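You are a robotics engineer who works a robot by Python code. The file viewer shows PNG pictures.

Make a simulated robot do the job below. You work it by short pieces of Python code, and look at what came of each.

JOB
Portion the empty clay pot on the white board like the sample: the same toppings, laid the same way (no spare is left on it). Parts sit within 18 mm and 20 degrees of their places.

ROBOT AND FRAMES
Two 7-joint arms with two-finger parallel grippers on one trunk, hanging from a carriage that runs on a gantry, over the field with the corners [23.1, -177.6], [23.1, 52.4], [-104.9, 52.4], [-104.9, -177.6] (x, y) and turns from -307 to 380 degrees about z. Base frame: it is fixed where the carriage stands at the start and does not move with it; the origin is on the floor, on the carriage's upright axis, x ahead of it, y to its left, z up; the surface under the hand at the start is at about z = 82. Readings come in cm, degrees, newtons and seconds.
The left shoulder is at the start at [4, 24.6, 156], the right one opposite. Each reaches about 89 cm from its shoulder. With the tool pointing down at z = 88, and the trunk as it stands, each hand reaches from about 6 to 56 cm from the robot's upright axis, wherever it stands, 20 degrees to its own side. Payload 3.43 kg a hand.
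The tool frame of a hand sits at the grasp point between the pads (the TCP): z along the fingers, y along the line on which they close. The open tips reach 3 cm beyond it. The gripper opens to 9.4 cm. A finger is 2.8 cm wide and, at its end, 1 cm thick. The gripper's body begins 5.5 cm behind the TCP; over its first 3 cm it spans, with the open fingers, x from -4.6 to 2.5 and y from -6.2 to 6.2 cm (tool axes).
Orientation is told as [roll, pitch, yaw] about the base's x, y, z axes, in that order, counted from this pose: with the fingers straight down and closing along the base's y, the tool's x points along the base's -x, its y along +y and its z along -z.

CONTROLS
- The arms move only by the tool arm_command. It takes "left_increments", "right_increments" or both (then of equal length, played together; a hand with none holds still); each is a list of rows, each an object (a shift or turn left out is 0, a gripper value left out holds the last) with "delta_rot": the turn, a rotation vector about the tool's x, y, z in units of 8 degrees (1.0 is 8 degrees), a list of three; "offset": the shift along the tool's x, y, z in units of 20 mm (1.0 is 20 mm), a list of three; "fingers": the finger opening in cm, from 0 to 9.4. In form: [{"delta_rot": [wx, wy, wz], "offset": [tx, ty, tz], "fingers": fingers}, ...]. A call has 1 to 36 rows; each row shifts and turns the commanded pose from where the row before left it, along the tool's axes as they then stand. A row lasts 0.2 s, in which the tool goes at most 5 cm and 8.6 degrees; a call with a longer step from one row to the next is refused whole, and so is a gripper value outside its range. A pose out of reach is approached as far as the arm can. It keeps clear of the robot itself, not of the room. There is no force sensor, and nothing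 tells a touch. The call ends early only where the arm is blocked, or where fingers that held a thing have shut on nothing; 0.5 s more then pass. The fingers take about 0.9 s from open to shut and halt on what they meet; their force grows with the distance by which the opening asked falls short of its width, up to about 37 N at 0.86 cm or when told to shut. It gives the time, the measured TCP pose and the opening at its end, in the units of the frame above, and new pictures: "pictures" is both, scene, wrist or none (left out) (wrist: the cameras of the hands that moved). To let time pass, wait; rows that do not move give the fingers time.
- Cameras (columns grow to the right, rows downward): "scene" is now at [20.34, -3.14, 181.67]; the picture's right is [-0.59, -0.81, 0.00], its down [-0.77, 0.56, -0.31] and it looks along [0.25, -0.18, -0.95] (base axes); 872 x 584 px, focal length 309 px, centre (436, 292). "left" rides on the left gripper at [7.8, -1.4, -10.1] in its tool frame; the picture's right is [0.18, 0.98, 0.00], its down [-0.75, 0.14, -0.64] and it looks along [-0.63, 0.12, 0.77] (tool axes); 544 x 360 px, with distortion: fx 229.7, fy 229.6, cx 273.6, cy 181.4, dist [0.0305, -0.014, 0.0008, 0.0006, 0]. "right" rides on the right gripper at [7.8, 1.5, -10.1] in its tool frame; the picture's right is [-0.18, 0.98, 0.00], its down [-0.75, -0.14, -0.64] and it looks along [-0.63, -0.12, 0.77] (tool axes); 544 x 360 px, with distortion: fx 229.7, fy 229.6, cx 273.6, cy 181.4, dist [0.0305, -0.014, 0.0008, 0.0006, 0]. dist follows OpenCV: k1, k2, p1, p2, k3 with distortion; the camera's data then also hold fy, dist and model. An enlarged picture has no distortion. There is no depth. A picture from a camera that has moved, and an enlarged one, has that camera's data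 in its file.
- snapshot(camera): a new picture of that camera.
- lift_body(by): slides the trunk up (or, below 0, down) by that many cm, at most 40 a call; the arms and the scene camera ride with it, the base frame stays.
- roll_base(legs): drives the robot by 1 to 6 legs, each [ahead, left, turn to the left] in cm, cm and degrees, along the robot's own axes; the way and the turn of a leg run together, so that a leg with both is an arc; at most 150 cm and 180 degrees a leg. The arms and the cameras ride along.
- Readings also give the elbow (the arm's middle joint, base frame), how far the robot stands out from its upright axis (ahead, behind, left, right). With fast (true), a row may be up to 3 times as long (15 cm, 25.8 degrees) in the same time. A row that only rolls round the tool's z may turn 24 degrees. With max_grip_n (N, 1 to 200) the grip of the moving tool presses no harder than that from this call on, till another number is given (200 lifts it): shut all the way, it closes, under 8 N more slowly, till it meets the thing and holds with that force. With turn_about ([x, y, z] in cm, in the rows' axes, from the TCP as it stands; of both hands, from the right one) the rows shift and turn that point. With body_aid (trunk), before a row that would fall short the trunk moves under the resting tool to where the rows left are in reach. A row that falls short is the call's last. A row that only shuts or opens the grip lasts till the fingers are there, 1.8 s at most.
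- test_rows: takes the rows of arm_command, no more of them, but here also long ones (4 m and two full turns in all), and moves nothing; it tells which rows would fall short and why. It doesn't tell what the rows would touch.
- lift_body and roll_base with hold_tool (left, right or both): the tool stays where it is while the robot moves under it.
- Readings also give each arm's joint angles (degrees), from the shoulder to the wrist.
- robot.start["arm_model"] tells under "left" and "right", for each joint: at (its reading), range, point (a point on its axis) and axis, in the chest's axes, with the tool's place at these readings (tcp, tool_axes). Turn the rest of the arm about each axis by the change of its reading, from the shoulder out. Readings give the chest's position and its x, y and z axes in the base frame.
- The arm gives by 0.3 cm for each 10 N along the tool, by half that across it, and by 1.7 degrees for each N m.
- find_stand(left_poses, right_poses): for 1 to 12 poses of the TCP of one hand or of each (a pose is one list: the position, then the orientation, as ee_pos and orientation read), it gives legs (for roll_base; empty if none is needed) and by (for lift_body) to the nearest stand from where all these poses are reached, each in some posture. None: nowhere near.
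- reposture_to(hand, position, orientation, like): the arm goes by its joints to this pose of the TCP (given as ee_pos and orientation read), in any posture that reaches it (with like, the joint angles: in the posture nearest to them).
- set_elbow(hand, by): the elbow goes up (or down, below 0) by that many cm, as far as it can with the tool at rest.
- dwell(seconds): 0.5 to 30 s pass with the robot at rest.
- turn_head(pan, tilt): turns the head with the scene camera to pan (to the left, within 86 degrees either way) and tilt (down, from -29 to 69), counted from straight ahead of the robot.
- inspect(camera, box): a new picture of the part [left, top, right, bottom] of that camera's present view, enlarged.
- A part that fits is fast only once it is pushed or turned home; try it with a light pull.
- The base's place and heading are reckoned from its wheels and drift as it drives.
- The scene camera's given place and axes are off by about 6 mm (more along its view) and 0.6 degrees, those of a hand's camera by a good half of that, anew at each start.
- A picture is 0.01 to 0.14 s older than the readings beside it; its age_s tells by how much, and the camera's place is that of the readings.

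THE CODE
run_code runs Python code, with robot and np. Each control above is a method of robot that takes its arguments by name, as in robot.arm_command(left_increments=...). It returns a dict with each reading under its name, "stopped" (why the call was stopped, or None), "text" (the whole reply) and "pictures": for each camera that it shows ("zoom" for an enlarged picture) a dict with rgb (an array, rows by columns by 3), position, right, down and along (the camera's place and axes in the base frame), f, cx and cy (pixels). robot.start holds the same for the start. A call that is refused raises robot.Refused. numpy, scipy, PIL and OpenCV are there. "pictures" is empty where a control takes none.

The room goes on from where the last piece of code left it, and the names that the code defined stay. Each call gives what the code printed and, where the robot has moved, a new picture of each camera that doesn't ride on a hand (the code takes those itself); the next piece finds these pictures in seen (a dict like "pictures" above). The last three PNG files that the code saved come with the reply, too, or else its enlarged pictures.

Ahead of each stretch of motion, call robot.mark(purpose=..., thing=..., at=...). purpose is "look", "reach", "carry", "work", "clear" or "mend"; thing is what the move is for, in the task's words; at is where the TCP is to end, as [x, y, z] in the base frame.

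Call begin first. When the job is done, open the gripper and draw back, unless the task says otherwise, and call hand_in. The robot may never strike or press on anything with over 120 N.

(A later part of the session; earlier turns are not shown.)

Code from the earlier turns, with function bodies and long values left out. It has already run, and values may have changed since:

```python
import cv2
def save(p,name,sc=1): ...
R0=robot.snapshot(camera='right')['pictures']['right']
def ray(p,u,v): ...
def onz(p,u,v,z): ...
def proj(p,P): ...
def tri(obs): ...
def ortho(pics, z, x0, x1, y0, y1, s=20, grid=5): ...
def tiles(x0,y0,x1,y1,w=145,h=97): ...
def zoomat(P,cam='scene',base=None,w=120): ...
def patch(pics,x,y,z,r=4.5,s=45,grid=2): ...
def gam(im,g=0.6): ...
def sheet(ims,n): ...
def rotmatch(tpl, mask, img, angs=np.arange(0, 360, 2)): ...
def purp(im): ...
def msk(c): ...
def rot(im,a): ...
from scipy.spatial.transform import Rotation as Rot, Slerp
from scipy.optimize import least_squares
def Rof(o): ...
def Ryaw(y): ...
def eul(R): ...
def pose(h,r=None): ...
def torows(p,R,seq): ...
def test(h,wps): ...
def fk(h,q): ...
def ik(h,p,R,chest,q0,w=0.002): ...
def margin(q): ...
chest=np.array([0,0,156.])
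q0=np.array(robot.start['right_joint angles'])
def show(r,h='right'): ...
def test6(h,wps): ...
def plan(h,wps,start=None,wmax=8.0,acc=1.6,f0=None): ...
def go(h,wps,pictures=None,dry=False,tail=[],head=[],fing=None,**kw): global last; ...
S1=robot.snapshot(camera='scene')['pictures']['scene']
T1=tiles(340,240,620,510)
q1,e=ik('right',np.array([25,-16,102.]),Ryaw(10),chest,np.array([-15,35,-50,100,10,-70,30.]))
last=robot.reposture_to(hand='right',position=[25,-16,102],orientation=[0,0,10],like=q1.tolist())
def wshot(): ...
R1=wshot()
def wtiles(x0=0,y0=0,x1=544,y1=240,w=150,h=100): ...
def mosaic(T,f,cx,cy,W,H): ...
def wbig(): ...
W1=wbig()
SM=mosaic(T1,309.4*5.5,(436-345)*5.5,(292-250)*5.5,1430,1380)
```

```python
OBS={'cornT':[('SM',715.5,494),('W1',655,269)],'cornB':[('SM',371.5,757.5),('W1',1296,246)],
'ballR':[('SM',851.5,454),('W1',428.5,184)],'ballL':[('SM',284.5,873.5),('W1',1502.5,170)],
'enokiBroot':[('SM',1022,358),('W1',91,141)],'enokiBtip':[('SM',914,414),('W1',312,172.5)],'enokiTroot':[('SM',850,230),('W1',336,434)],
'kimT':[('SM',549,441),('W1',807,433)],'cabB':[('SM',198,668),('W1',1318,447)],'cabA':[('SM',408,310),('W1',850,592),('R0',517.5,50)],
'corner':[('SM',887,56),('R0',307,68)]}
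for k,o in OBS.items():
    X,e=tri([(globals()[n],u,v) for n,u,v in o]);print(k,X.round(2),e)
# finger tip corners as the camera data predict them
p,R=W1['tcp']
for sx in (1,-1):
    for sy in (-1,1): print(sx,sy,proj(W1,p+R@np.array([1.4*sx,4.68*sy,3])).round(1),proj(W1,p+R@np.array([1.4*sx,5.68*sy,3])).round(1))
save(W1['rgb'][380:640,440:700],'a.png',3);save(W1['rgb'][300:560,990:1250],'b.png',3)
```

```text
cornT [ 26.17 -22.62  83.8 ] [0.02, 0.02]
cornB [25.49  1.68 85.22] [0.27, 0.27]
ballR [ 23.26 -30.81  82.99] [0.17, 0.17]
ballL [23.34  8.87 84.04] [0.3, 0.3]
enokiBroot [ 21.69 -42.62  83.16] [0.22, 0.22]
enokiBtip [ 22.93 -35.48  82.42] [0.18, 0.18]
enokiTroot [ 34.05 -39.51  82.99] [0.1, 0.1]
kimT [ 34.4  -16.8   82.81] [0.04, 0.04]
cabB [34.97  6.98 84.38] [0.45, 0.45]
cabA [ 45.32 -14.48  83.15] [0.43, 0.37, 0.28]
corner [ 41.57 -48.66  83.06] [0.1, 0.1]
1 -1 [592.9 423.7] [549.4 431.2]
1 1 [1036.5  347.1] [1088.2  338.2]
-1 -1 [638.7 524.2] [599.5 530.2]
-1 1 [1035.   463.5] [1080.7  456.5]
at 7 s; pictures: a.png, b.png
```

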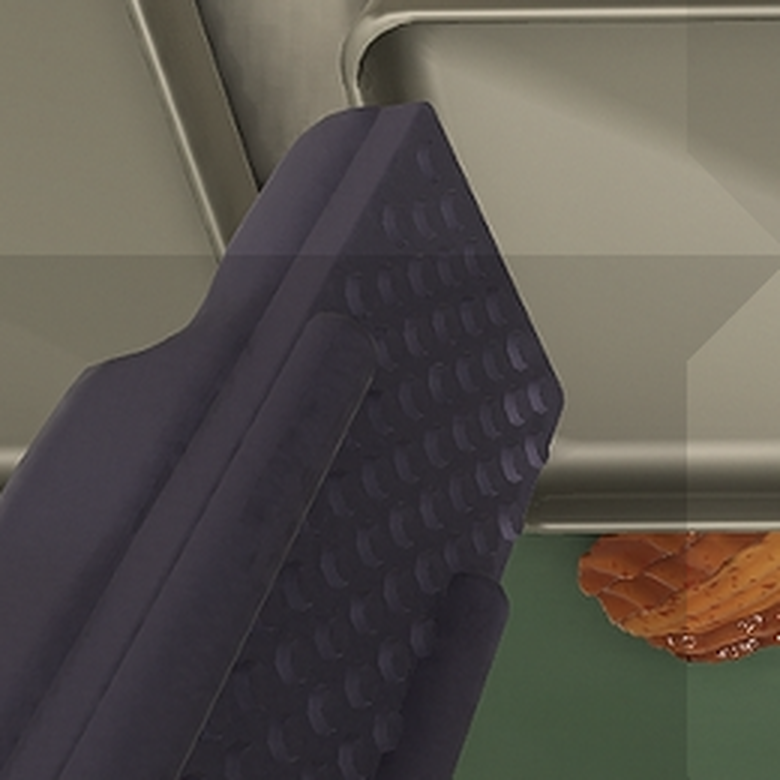

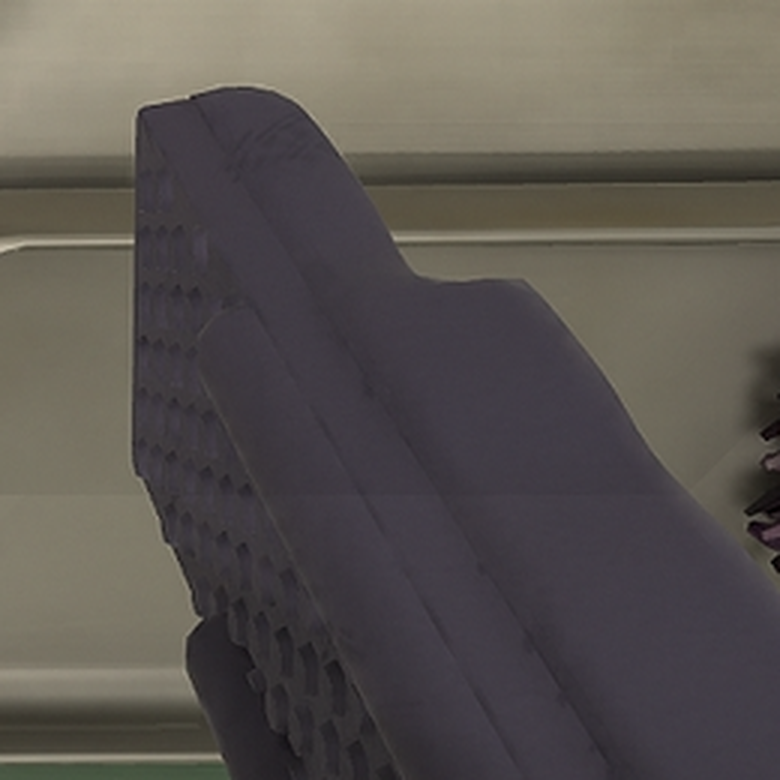

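```python
robot.mark(purpose='reach',thing='red cabbage heap in its tray',at=[35.1,6.9,86])
go('right',[dict(p=[35.1,6.9,96],R=Ryaw(-18),r=5),dict(p=[35.1,6.9,92.5],v=2.5)],fing={0.2:6.6})
W2=wbig();save(W2,'a.png')
```

```text
stopped: None t 10.3 [34.93, 6.85, 92.47] [-0.2, -0.2, -17.8] gap 6.59 [7.9, -8.8, -45.0, 63.5, 3.7, -75.2, 59.9] elbow [10.51, -17.39, 123.36] chest [0.01, -0.01, 155.97]
rows 10 aim [35.1  6.9 92.5] [  0.   0. -18.]
at 10 s; pictures: scene, a.png
```

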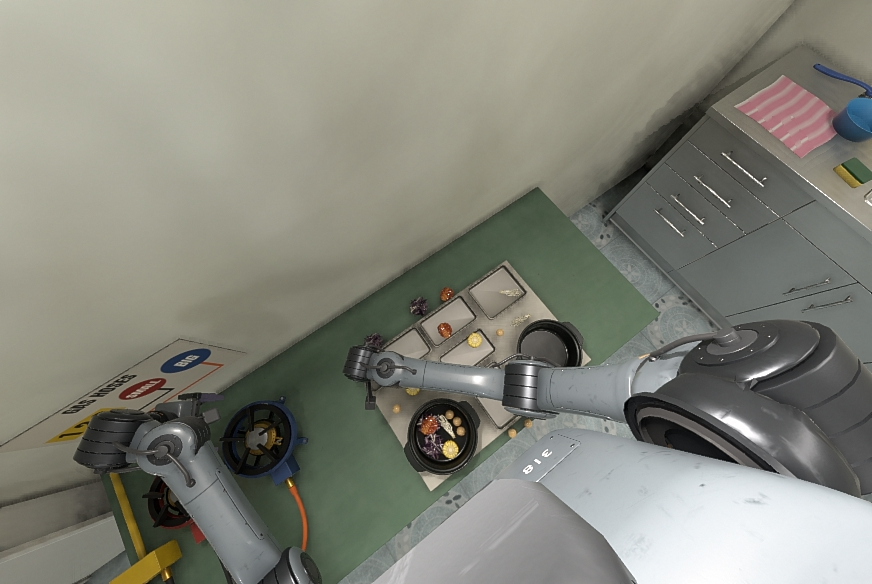

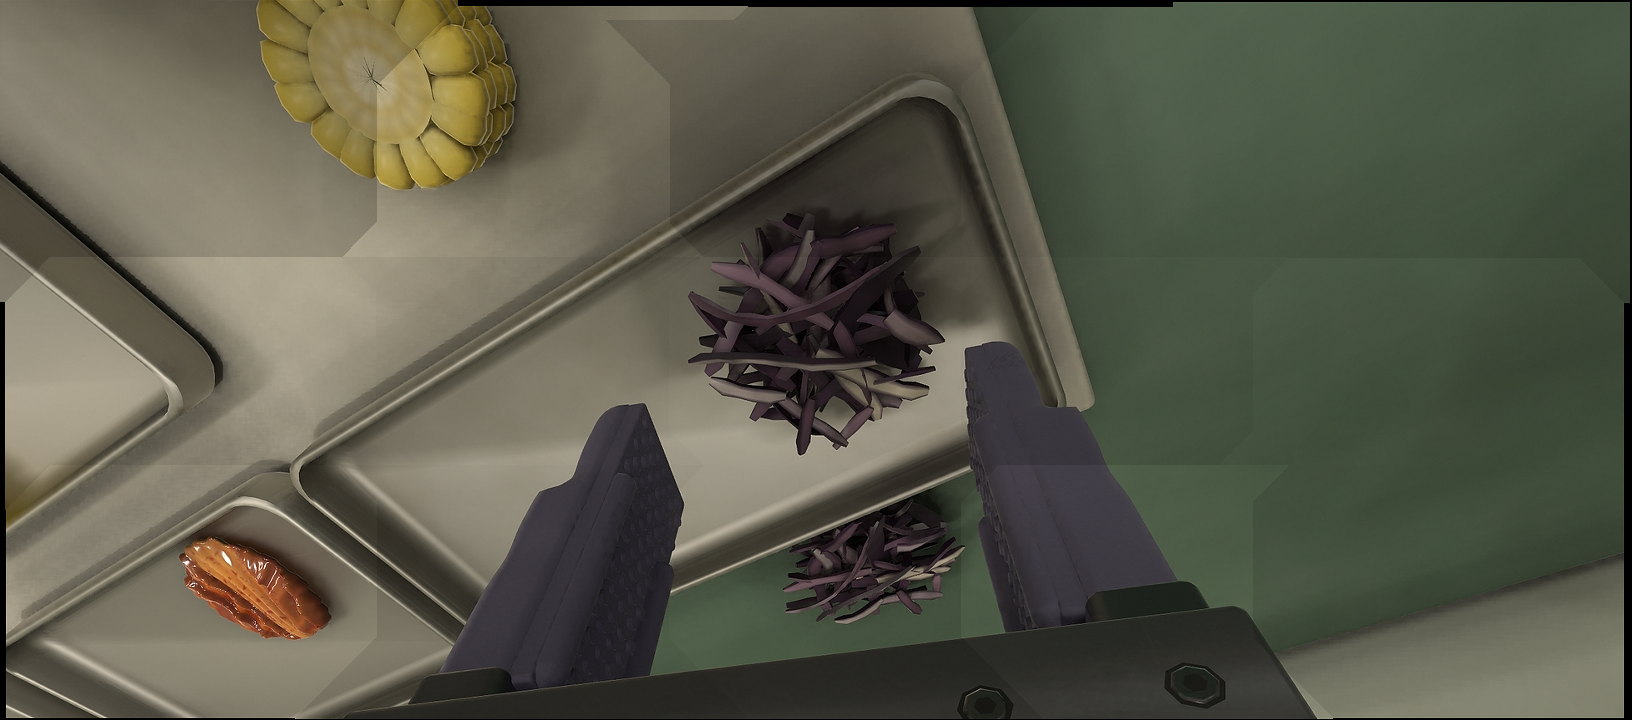

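```python
def crops(items,r=30,sc=4,n=6,g=0.7):
    ims=[]
    for name,u,v in items:
        im=globals()[name]['rgb'];M=np.array([[sc,0,(r-u)*sc],[0,sc,(r-v)*sc]],float)
        c=gam(cv2.warpAffine(im,M,(2*r*sc,2*r*sc),flags=cv2.INTER_CUBIC),g).copy()
        cv2.drawMarker(c,(r*sc,r*sc),(0,255,255),cv2.MARKER_CROSS,14,1);cv2.putText(c,'%s %g %g'%(name,u,v),(2,12),0,0.45,(255,0,0),1);ims.append(c)
    return sheet(ims,n)
OBS={'cornT':[('SM',715.5,494),('W1',655,269)],'cornB':[('SM',371.5,757.5),('W1',1296,246),('W2',371,75)],
'ballR':[('SM',851.5,454),('W1',428.5,184)],'ballL':[('SM',284.5,873.5),('W1',1502.5,170)],
'enokiBtip':[('SM',914,414),('W1',312,172.5)],'enokiTroot':[('SM',850,230),('W1',336,434)],
'cornerR':[('SM',887,56),('R0',307,68)],'cornerL':[('SM',46,637),('W2',1094,406)],
'Bout':[('SM',258,652),('W1',1252,439),('W2',689,360)],'Bin':[('SM',168,657),('W1',1333,478),('W2',875,363)],
'Btip':[('SM',200,605),('W1',1257,508),('W2',801,454)]}
save(crops([o for k in OBS for o in OBS[k]]),'a.png')
```

```text
at 10 s; pictures: a.png
```

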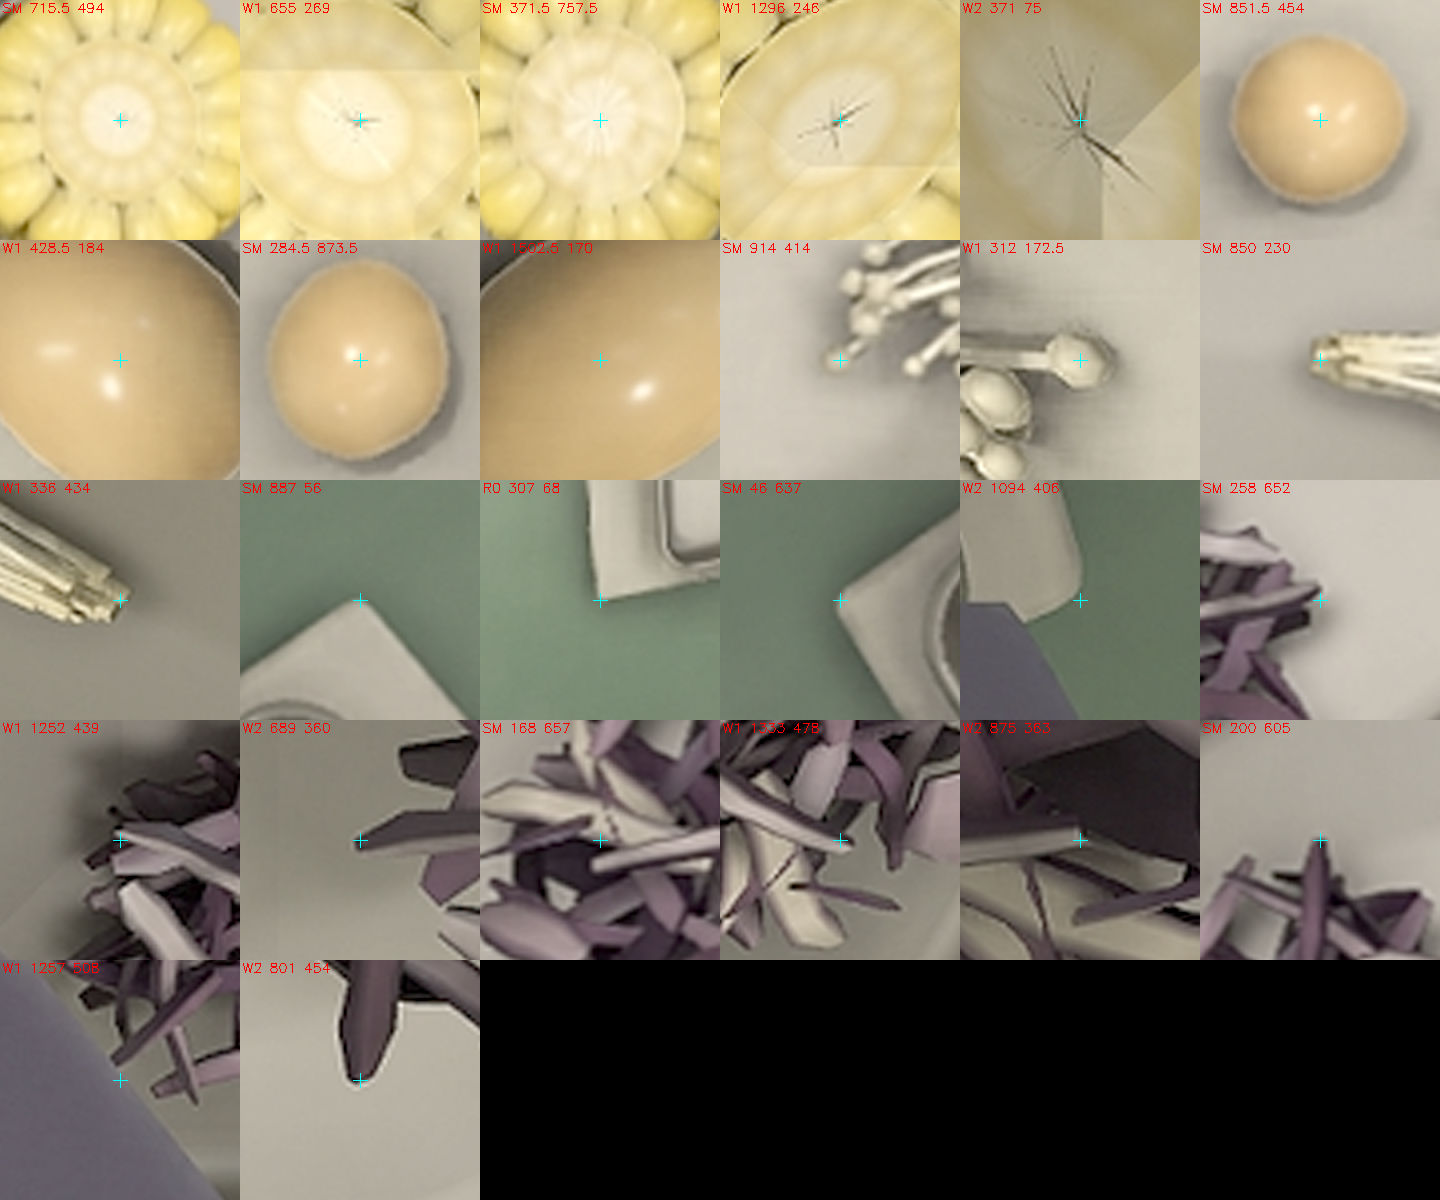

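```python
R0['tcp']=pose('right',robot.start)
OBS={'cornT':[('SM',715,493.7),('W1',654.5,269.3)],'cornB':[('SM',371.5,757),('W1',1295,247),('W2',371,78)],
'ballR':[('SM',851.5,453.7),('W1',429,184.5)],'ballL':[('SM',284.2,873.5),('W1',1501,170.8)],
'enokiBtip':[('SM',913,414),('W1',312,172.5)],'enokiTroot':[('SM',848.5,230),('W1',336,435)],
'cornerR':[('SM',886.5,55.5),('R0',307,68)],'cornerL':[('SM',46,636),('W2',1093.5,405)],
'Bout':[('SM',258,649.5),('W1',1251,437),('W2',689,361)],'Bin':[('SM',166.5,662.5),('W1',1336,479),('W2',875,362)],
'Btip':[('SM',200,605),('W1',1255,503.5),('W2',801,454.5)]}
SAMEZ=[('ballR','ballL'),('cornerR','cornerL')]
FING=[('W1',1,-1,582.7,414),('W1',-1,-1,628.3,515),('W1',1,1,1036,336),('W1',-1,1,1034.3,456.7),('W2',1,-1,643,404),('W2',-1,-1,684,505),('W2',1,1,966,347)]
CAL=dict(s=np.zeros(6),w=np.zeros(6),v={})
def fix(p,cal=None,dv=None):
    cal=cal or CAL;q=dict(p)
    if 'tcp' in p:
        t,R=p['tcp'];D=Rot.from_rotvec(R@np.radians(cal['w'][3:])).as_matrix();pos=p['position']+R@cal['w'][:3]
        if dv is not None:
            E=Rot.from_rotvec(np.radians(dv[3:])).as_matrix();D=E@D;pos=t+dv[:3]+E@(pos-t)
    else:
        D=Rot.from_rotvec(np.radians(cal['s'][3:])).as_matrix();pos=p['position']+cal['s'][:3]
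    q['position']=pos
    for k in ('right','down','along'): q[k]=D@p[k]
    return q
def C(n): return fix(globals()[n],CAL,CAL['v'].get(n))
PT={}
def bundle(verbose=True):
    names=list(OBS);views=sorted({o[0] for k in OBS for o in OBS[k] if 'tcp' in globals()[o[0]]});allv={o[0] for k in OBS for o in OBS[k]}
    X0=np.array([tri([(globals()[n],u,v) for n,u,v in OBS[k]])[0] for k in names]);nv=len(views)
    def un(x): return dict(s=x[:6],w=x[6:12],g=x[12:15],v={n:x[15+6*i:21+6*i] for i,n in enumerate(views)}),dict(zip(names,x[15+6*nv:].reshape(-1,3)))
    def f(x):
        cal,X=un(x);cams={n:fix(globals()[n],cal,cal['v'].get(n)) for n in allv}
        r=[cal['s']/[.4,.4,.8,.4,.4,.4],cal['w']/[.22,.22,.3,.25,.25,.25],cal['g']/[.06,.08,.1]]+[cal['v'][n]/[.05,.05,.05,.1,.1,.1] for n in views]
        for k in names:
            for n,u,v in OBS[k]: r.append((proj(cams[n],X[k])-[u,v])/(0.7 if n[0] in 'SR' else 1.2))
        for a,b in SAMEZ: r.append([(X[a][2]-X[b][2])/0.03])
        for n,sx,sy,u,v in FING:
            p=globals()[n];t,R=p['tcp'];g=cal['g']
            r.append((proj(fix(p,cal),t+R@np.array([(1.4+g[0])*sx,(p['gap']/2+g[1])*sy,3+g[2]]))-[u,v])/2.0)
        return np.concatenate([np.ravel(a) for a in r])
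    r=least_squares(f,np.r_[np.zeros(15+6*nv),X0.ravel()]);cal,X=un(r.x);CAL.update(cal);PT.update(X)
    sd=np.sqrt(np.diag(np.linalg.inv(r.jac.T@r.jac)));cs,Xs=un(sd)
    print('chi2',round(2*r.cost,1),'dof',len(r.fun)-len(r.x),'scene',cal['s'].round(2),'wrist',cal['w'].round(2),'g',cal['g'].round(2))
    if verbose:
        for k in names: print(k,X[k].round(2),Xs[k].round(2))
bundle()
save(gam(sheet([patch([C(n)],35,7,z,r=7,s=32) for z in (83,84.2) for n in ('SM','W1','W2')],3)),'a.png')
```

```text
chi2 57.3 dof 35 scene [-0.13  0.32 -0.19 -0.15  0.16  0.31] wrist [-0.23  0.19 -0.05  0.19  0.06 -0.02] g [-0.01  0.07  0.  ]
cornT [ 25.79 -22.09  85.74] [0.12 0.09 0.29]
cornB [25.36  1.64 85.52] [0.09 0.07 0.16]
ballR [ 23.14 -30.27  84.15] [0.12 0.11 0.19]
ballL [23.21  8.86 84.15] [0.1  0.08 0.19]
enokiBtip [ 22.86 -34.94  83.35] [0.12 0.15 0.28]
enokiTroot [ 33.81 -38.83  83.94] [0.13 0.13 0.24]
cornerR [ 41.61 -48.53  82.86] [0.15 0.14 0.22]
cornerL [41.58 13.07 82.86] [0.12 0.08 0.22]
Bout [33.71  3.55 84.96] [0.09 0.07 0.17]
Bin [35.91  8.03 85.37] [0.1  0.07 0.18]
Btip [37.49  4.89 85.3 ] [0.1  0.07 0.18]
at 10 s; pictures: a.png
```

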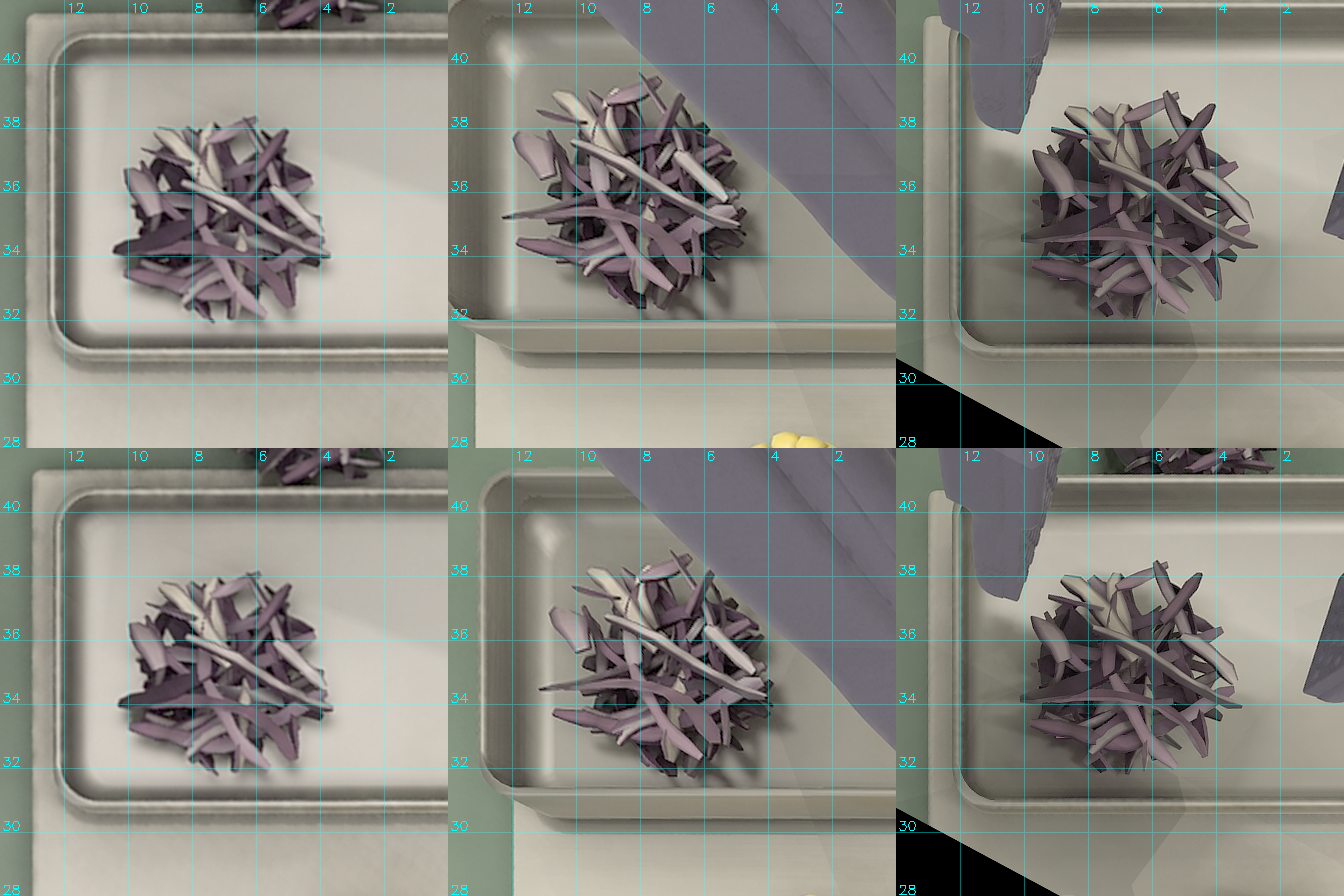

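```python
robot.mark(purpose='reach',thing='red cabbage heap in its tray',at=[34.9,6.85,86.7])
go('right',[dict(p=[34.9,6.85,86.7],R=Ryaw(-18),v=2.0)],tail=[{'fingers':0}],max_grip_n=8)
W3=wbig();save(gam(W3['rgb'],0.7),'a.png')
```

```text
stopped: None t 13.7 [34.89, 6.9, 86.81] [0.0, -0.1, -18.2] gap 5.13 [19.6, -8.9, -54.5, 43.1, -21.9, -59.9, 91.6] elbow [16.69, -16.65, 125.68] chest [0.01, -0.01, 155.94]
rows 6 aim [34.9   6.85 86.7 ] [  0.   0. -18.]
at 14 s; pictures: scene, a.png
```

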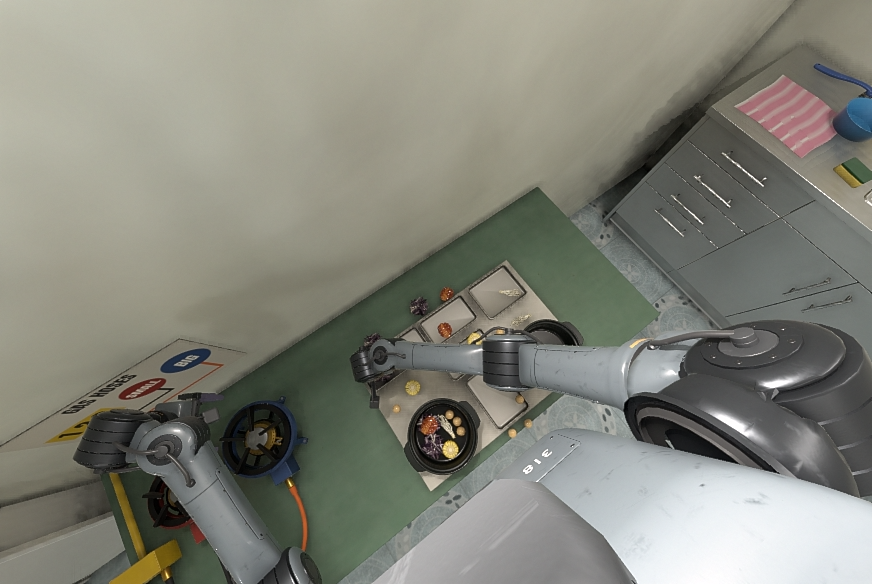

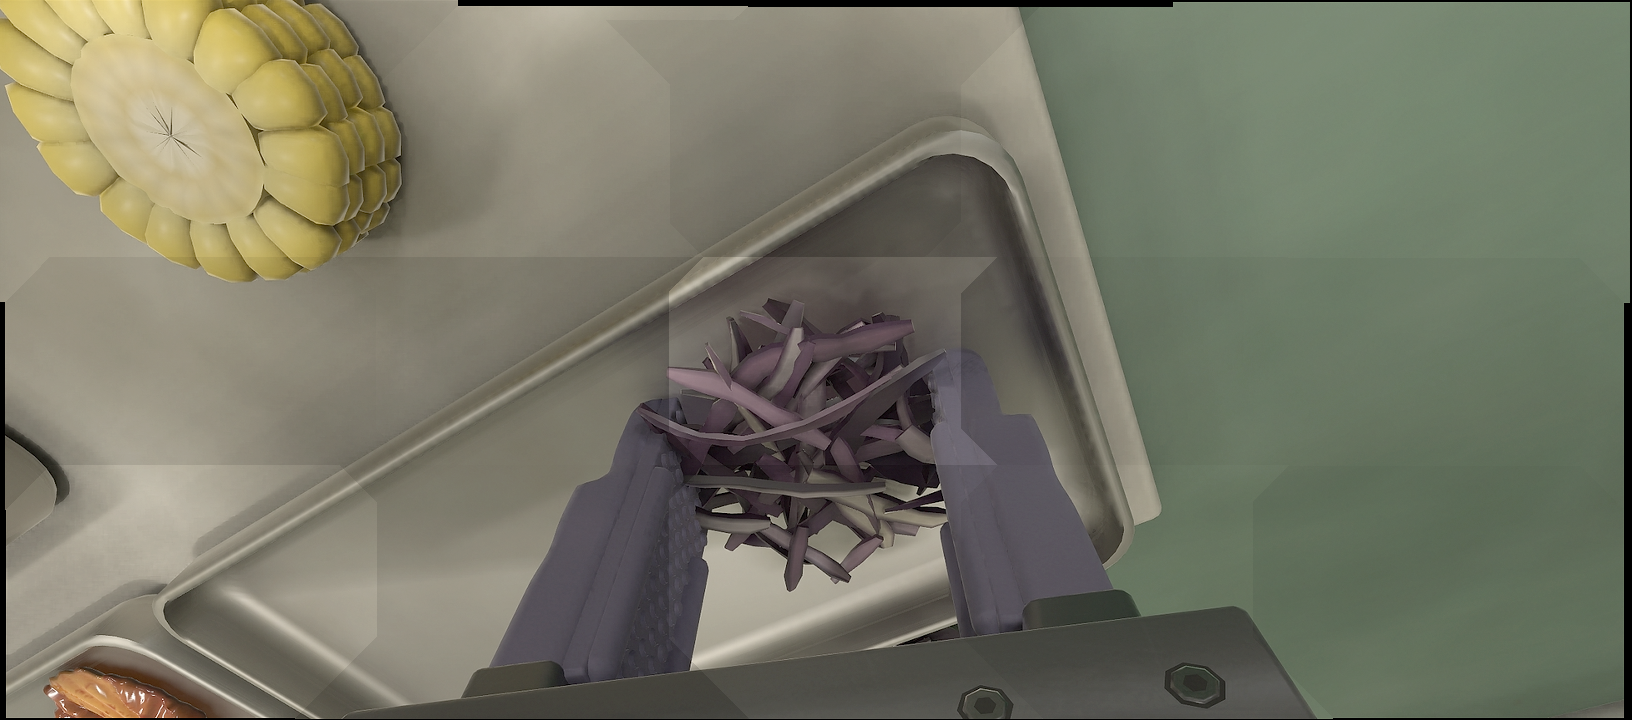

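```python
OBS['cornB'].append(('W3',171,135));OBS['cornerL'].append(('W3',1160.5,516))
bundle()
def rimpts(p,cx,cy,z,r0,r1,angs):
    out=[]
    g=cv2.GaussianBlur(p['rgb'].astype(np.float32).mean(2),(0,0),0.8)
    for a in np.radians(angs):
        r=np.linspace(r0,r1,120);P=np.stack([cx+r*np.cos(a),cy+r*np.sin(a),np.full_like(r,z)],1);uv=proj(p,P).astype(np.float32)
        if uv.min()<8 or uv[:,0].max()>g.shape[1]-10 or uv[:,1].max()>g.shape[0]-8: continue
        v=cv2.remap(g,uv[None,:,0],uv[None,:,1],cv2.INTER_LINEAR)[0]
        hi=v[-8:].mean();lo=np.percentile(v,20)
        if hi-lo<25: continue
        k=np.where(v<(hi+lo)/2)[0].max();out.append(uv[k])
    return np.array(out)
def fitcirc(sets,x0):
    def f(x): return np.concatenate([[np.hypot(*(onz(p,u,v,x[2])[:2]-x[:2]))-x[3] for u,v in uv] for p,uv in sets if len(uv)])
    r=least_squares(f,x0,loss='soft_l1',f_scale=0.04);return r.x.round(2),np.median(abs(r.fun)).round(3),[len(s[1]) for s in sets]
AN=np.r_[np.arange(-56,57,2),np.arange(124,237,2)]
potT=fitcirc([(C(n),rimpts(C(n),10.4,-37.1,89.8,8.6,10.3,AN)) for n in ('SM','W1')],[10.4,-37.1,90,9.45])
potS=fitcirc([(C(n),rimpts(C(n),10.3,1.7,89.8,8.6,10.3,AN)) for n in ('SM','W1')],[10.3,1.7,90,9.45])
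print(potT,potS)
save(gam(patch([C('SM')],potS[0][0],potS[0][1],85.3,r=12,s=42,grid=1),0.8),'a.png')
```

```text
chi2 63.5 dof 39 scene [-0.11  0.37 -0.11 -0.16  0.14  0.31] wrist [-0.21  0.18 -0.04  0.14 -0.06 -0.  ] g [-0.01  0.07  0.  ]
cornT [ 25.84 -22.09  85.69] [0.11 0.09 0.29]
cornB [25.41  1.67 85.5 ] [0.09 0.06 0.16]
ballR [ 23.18 -30.26  84.14] [0.11 0.11 0.19]
ballL [23.25  8.89 84.14] [0.09 0.08 0.19]
enokiBtip [ 22.91 -34.97  83.27] [0.12 0.15 0.28]
enokiTroot [ 33.87 -38.86  83.9 ] [0.13 0.13 0.24]
cornerR [ 41.62 -48.46  83.08] [0.14 0.13 0.2 ]
cornerL [41.58 13.08 83.08] [0.11 0.06 0.2 ]
Bout [33.76  3.57 84.98] [0.09 0.06 0.17]
Bin [35.97  8.05 85.41] [0.09 0.06 0.18]
Btip [37.54  4.91 85.34] [0.09 0.06 0.18]
(array([ 10.28, -37.09,  90.05,   9.51]), np.float64(0.014), [114, 17]) (array([10.27,  1.76, 90.11,  9.51]), np.float64(0.01), [113, 22])
at 14 s; pictures: a.png
```

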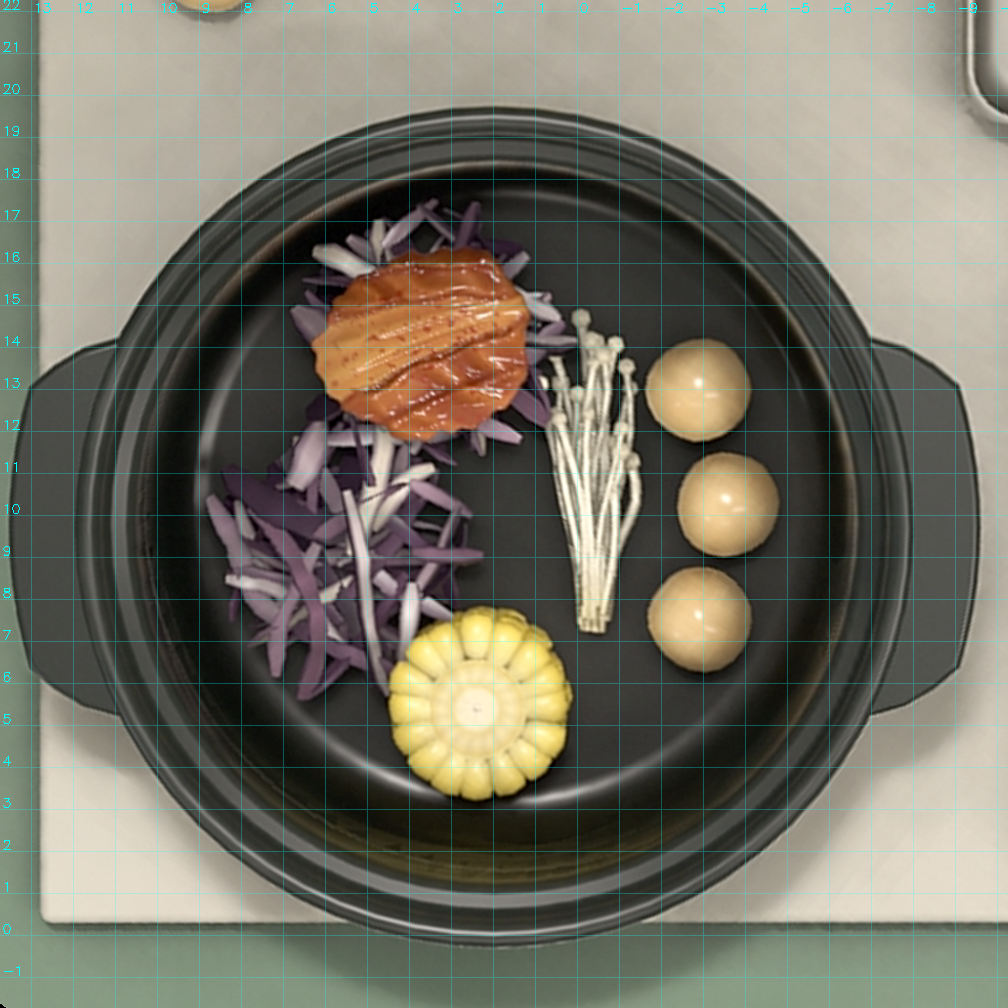

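```python
def intool(p,u,v,x):
    t,R=p['tcp'];o,d=ray(fix(p),u,v);o=R.T@(o-t);d=R.T@d;return o+d*(x-o[0])/d[0]
for uv in [(1036,336),(1055,331),(1088,334),(1128,393),(1165,393),(1210,455),(1298,567),(1324,567),(1378,632)]: print(uv,(intool(W1,*uv,1.4)-[0,4.68,0]).round(2),(intool(W1,*uv,1.0)-[0,4.68,0]).round(2))
for uv in [(583,414),(545,420),(503,490),(470,503),(440,558),(352,683),(326,690)]: print(uv,(intool(W1,*uv,1.4)+[0,4.68,0]).round(2),(intool(W1,*uv,1.0)+[0,4.68,0]).round(2))
za=robot.inspect(camera='scene',box=[140,370,260,450])['pictures']['zoom'];save(gam(za['rgb'],0.6),'a.png')
ims=[]
for z in (83.7,84.3):
    im=gam(patch([C('SM')],10.28,-37.09,z,r=10,s=40,grid=0),0.55).copy()
    for r in (7.0,):
        for a in np.radians(np.arange(0,360,6)): cv2.circle(im,(int(round(400+40*r*np.cos(a))),int(round(400+40*r*np.sin(a)))),1,(0,255,255),-1)
    ims.append(im)
save(sheet(ims,2),'b.png')
```

```text
(1036, 336) [1.4  0.15 2.99] [1.   0.34 3.82]
(1055, 331) [1.4  0.53 3.07] [1.   0.75 3.9 ]
(1088, 334) [1.4  1.06 2.69] [1.   1.31 3.51]
(1128, 393) [1.4  1.02 0.32] [1.   1.27 0.98]
(1165, 393) [1.4  1.54 0.13] [1.   1.83 0.78]
(1210, 455) [ 1.4   1.49 -1.71] [ 1.    1.77 -1.18]
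(1298, 567) [ 1.4   1.48 -4.1 ] [ 1.    1.76 -3.72]
(1324, 567) [ 1.4   1.73 -4.15] [ 1.    2.03 -3.78]
(1378, 632) [ 1.4   1.73 -5.16] [ 1.    2.03 -4.85]
(583, 414) [ 1.4  -0.    3.02] [ 1.   -0.41  3.85]
(545, 420) [ 1.4  -0.88  3.05] [ 1.   -1.35  3.88]
(503, 490) [ 1.4  -0.86  0.45] [ 1.   -1.33  1.12]
(470, 503) [ 1.4  -1.42  0.18] [ 1.   -1.92  0.83]
(440, 558) [ 1.4 -1.3 -1.4] [ 1.   -1.79 -0.84]
(352, 683) [ 1.4  -1.42 -4.  ] [ 1.   -1.92 -3.62]
(326, 690) [ 1.4  -1.78 -4.07] [ 1.   -2.3  -3.69]
at 14 s; pictures: a.png, b.png
```

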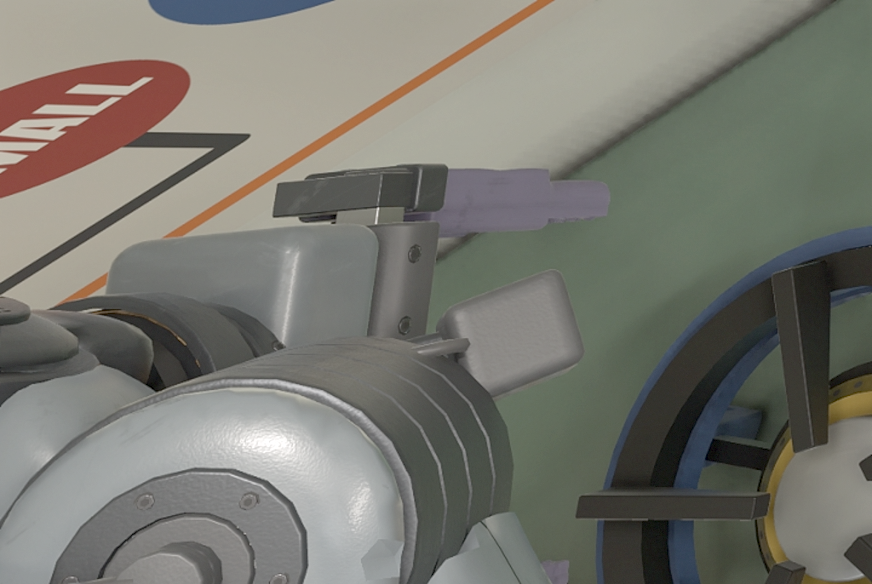

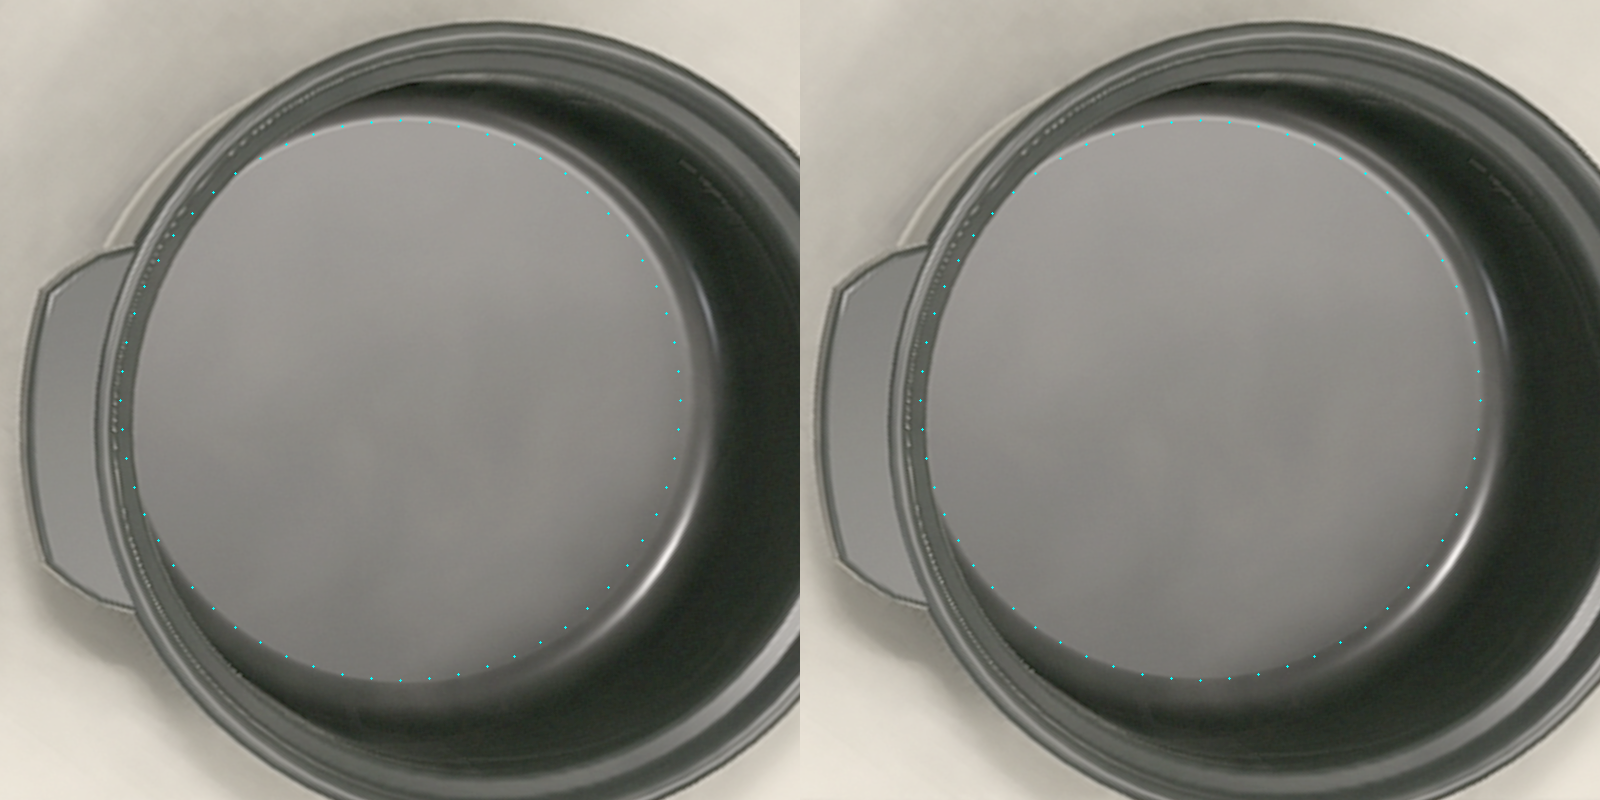

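```python
PC=np.array([10.28,-37.09])
tg=PC+[-1.15,4.12]
robot.mark(purpose='carry',thing='red cabbage heap into the empty clay pot',at=[tg[0],tg[1],87.8])
go('right',[dict(p=[34.9,6.9,97.5],r=6,v=3.5),dict(p=[tg[0],tg[1],98.5],R=Ryaw(-71.3),r=3),dict(p=[tg[0],tg[1],95.5],v=2.5)])
W4=wbig();save(gam(W4['rgb'],0.6),'a.png')
```

```text
stopped: None t 17.5 [9.24, -33.1, 95.27] [0.0, 0.1, -71.1] gap 5.13 [-52.7, 21.1, 7.4, 113.7, -34.4, -55.4, 113.1] elbow [-19.08, -36.99, 134.55] chest [0.02, 0.0, 155.95]
rows 17 aim [  9.13 -32.97  95.5 ] [  0.    0.  -71.3]
at 18 s; pictures: scene, a.png
```

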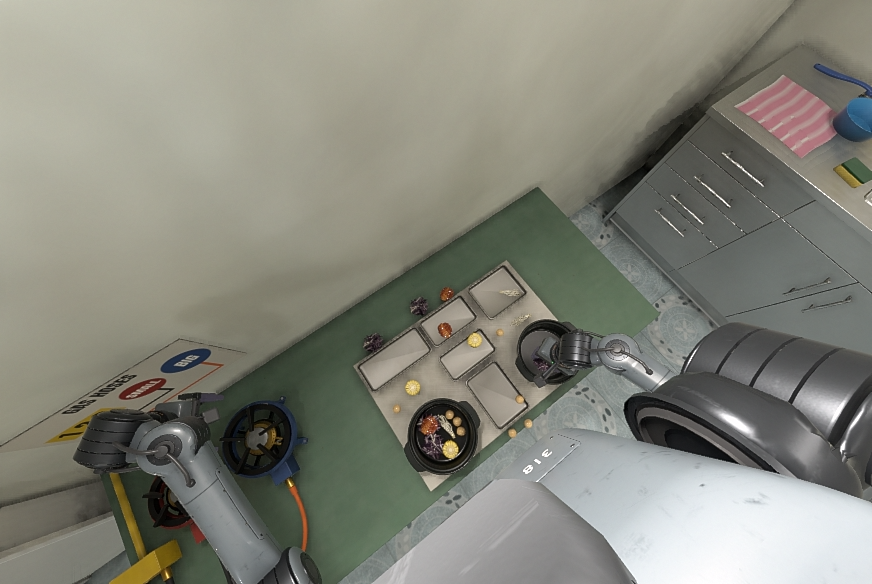

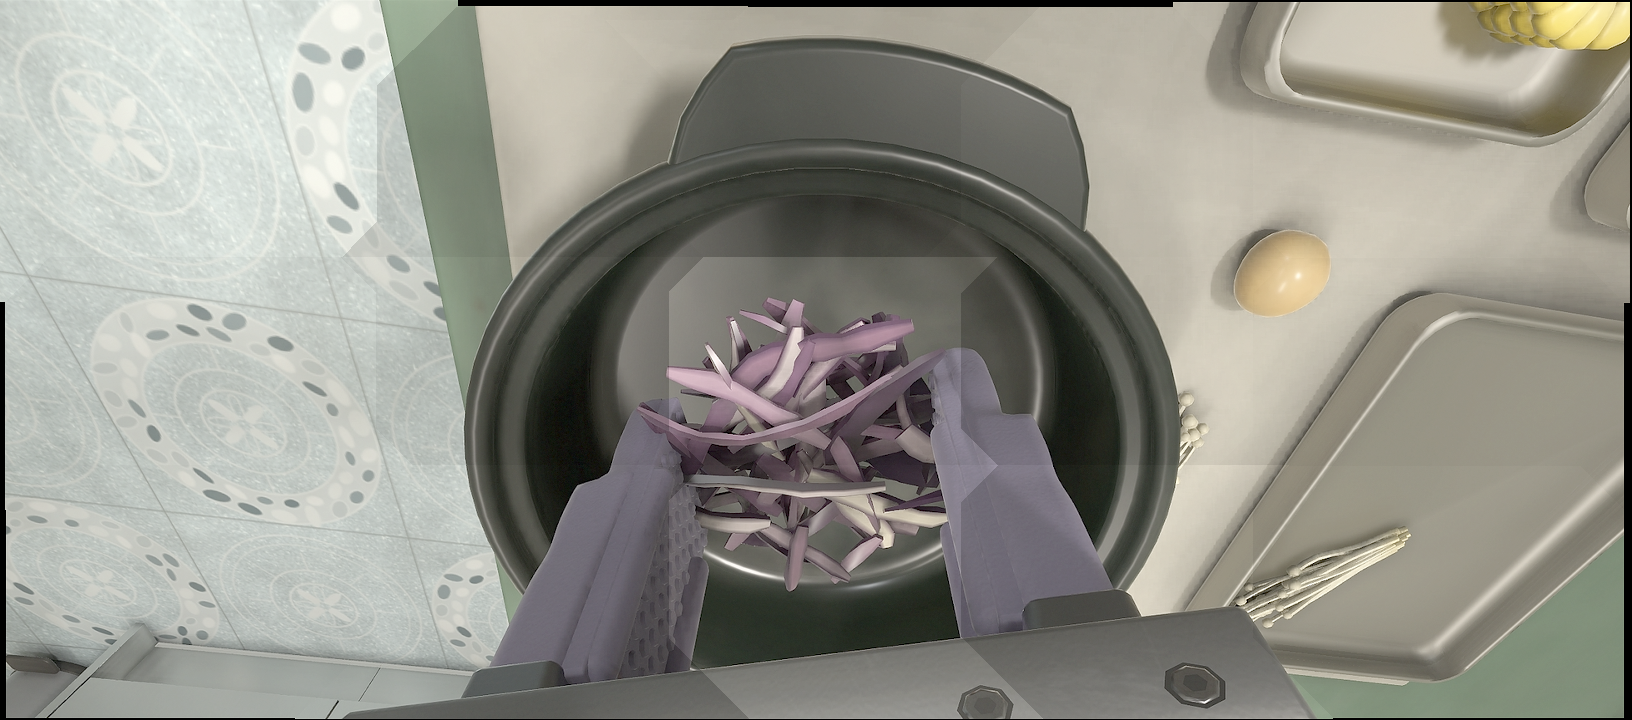

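```python
def ballpx(p,u,v,rad=70):
    im=p['rgb'].astype(np.float32);m=((im[...,0]-im[...,2])/(im[...,0]+10)>0.30)&(im[...,0]>im[...,1]*1.08)
    m=cv2.morphologyEx(m.astype(np.uint8),cv2.MORPH_OPEN,np.ones((3,3)))
    yy,xx=np.mgrid[:m.shape[0],:m.shape[1]];m[(xx-u)**2+(yy-v)**2>rad**2]=0
    cs,_=cv2.findContours(m,cv2.RETR_EXTERNAL,cv2.CHAIN_APPROX_NONE);c=max(cs,key=lambda c:cv2.pointPolygonTest(c,(float(u),float(v)),True))[:,0]
    D=np.array([ray(p,a,b)[1] for a,b in c])
    r=least_squares(lambda x:(np.arccos(D@ray(p,x[0],x[1])[1])-x[2])*p['f'],[u,v,0.05],loss='cauchy',f_scale=0.7)
    return round(r.x[0],1),round(r.x[1],1),r.x[2]
for k,n,u,v in [('ballR','W4',1282,273),('ballR','W1',429,184),('ballL','W1',1501,171)]:
    b=ballpx(globals()[n],u,v);print(k,n,b,np.sin(b[2])*np.linalg.norm(PT[k]-C(n)['position']))
    OBS[k]=[o for o in OBS[k] if o[0]!=n]+[(n,b[0],b[1])]
OBS['enokiBtip'].append(('W4',1187,399));OBS['enokiTroot'].append(('W4',1409,535))
OBS['h1']=[('SM',1017,723.5),('W4',731,47)];OBS['h2']=[('SM',935,622),('W4',1071,107)]
bundle()
AN4=np.r_[np.arange(-30,57,2),np.arange(124,200,2)]
print(fitcirc([(C(n),rimpts(C(n),10.3,-37.1,90,8.8,10.1,a)) for n,a in (('SM',AN),('W1',AN),('W4',AN4))],[10.4,-37.1,90,9.45]))
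def rings(n,z,rs,r=10,s=36,g=0.5):
    im=gam(patch([C(n)],PC[0],PC[1],z,r=r,s=s,grid=0),g).copy()
    for q in rs:
        for a in np.radians(np.arange(0,360,6)): cv2.circle(im,(int(round(s*r+s*q*np.cos(a))),int(round(s*r+s*q*np.sin(a)))),1,(0,255,255),-1)
    return im
save(sheet([rings('W4',84,[7]),rings('SM',84,[7]),rings('W4',89.5,[8.07]),rings('SM',89.5,[8.07])],2),'a.png')
# does the commanded pose carry over from call to call?
cp,cR=np.array([25,-16,102.]),Ryaw(10)
for (mp,mR),(ap,ay),nx in [(W1['tcp'],([35.1,6.9,92.5],-18),W2),(W2['tcp'],([34.9,6.85,86.7],-18),W3),(W3['tcp'],([9.13,-32.97,95.5],-71.3),W4)]:
    cp=cp+cR@mR.T@(np.array(ap)-mp);cR=cR@mR.T@Ryaw(ay);print(cp.round(2),eul(cR).round(2),nx['tcp'][0],eul(nx['tcp'][1]).round(2))
```

```text
ballR W4 (np.float64(1280.9), np.float64(274.3), np.float64(0.04489675068111956)) 1.1815558355715536
ballR W1 (np.float64(428.3), np.float64(184.3), np.float64(0.03624265496080494)) 1.1636726675952662
ballL W1 (np.float64(1502.3), np.float64(170.8), np.float64(0.031051596659055287)) 1.1698437473058398
chi2 74.7 dof 47 scene [-0.18  0.31  0.34 -0.11  0.19  0.19] wrist [-0.13  0.25 -0.21  0.28  0.06  0.08] g [0.01 0.13 0.03]
cornT [ 25.66 -22.12  85.88] [0.08 0.08 0.28]
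cornB [25.29  1.69 85.62] [0.06 0.05 0.14]
ballR [ 22.97 -30.33  84.26] [0.07 0.08 0.17]
ballL [23.14  8.95 84.26] [0.07 0.06 0.17]
enokiBtip [ 22.69 -35.02  83.43] [0.07 0.1  0.19]
enokiTroot [ 33.66 -38.93  84.16] [0.09 0.11 0.19]
cornerR [ 41.43 -48.61  83.16] [0.1  0.12 0.18]
cornerL [41.52 13.13 83.16] [0.1  0.06 0.18]
Bout [33.67  3.59 85.05] [0.07 0.05 0.16]
Bin [35.91  8.09 85.45] [0.08 0.05 0.17]
Btip [37.48  4.92 85.4 ] [0.08 0.06 0.17]
h1 [  6.9  -26.53  90.76] [0.07 0.08 0.39]
h2 [ 13.26 -26.6   90.08] [0.06 0.07 0.2 ]
(array([ 10.03, -37.14,  90.22,   9.55]), np.float64(0.02), [114, 19, 72])
[34.97  6.92 92.5 ] [  0.05  -0.09 -17.8 ] [34.93  6.85 92.47] [ -0.2  -0.2 -17.8]
[34.93  6.94 86.73] [  0.25   0.11 -18.  ] [34.89  6.9  86.81] [  0.   -0.1 -18.2]
[  9.33 -33.06  95.27] [-2.00e-02  3.20e-01 -7.11e+01] [  9.24 -33.1   95.27] [  0.    0.1 -71.1]
at 18 s; pictures: a.png
```

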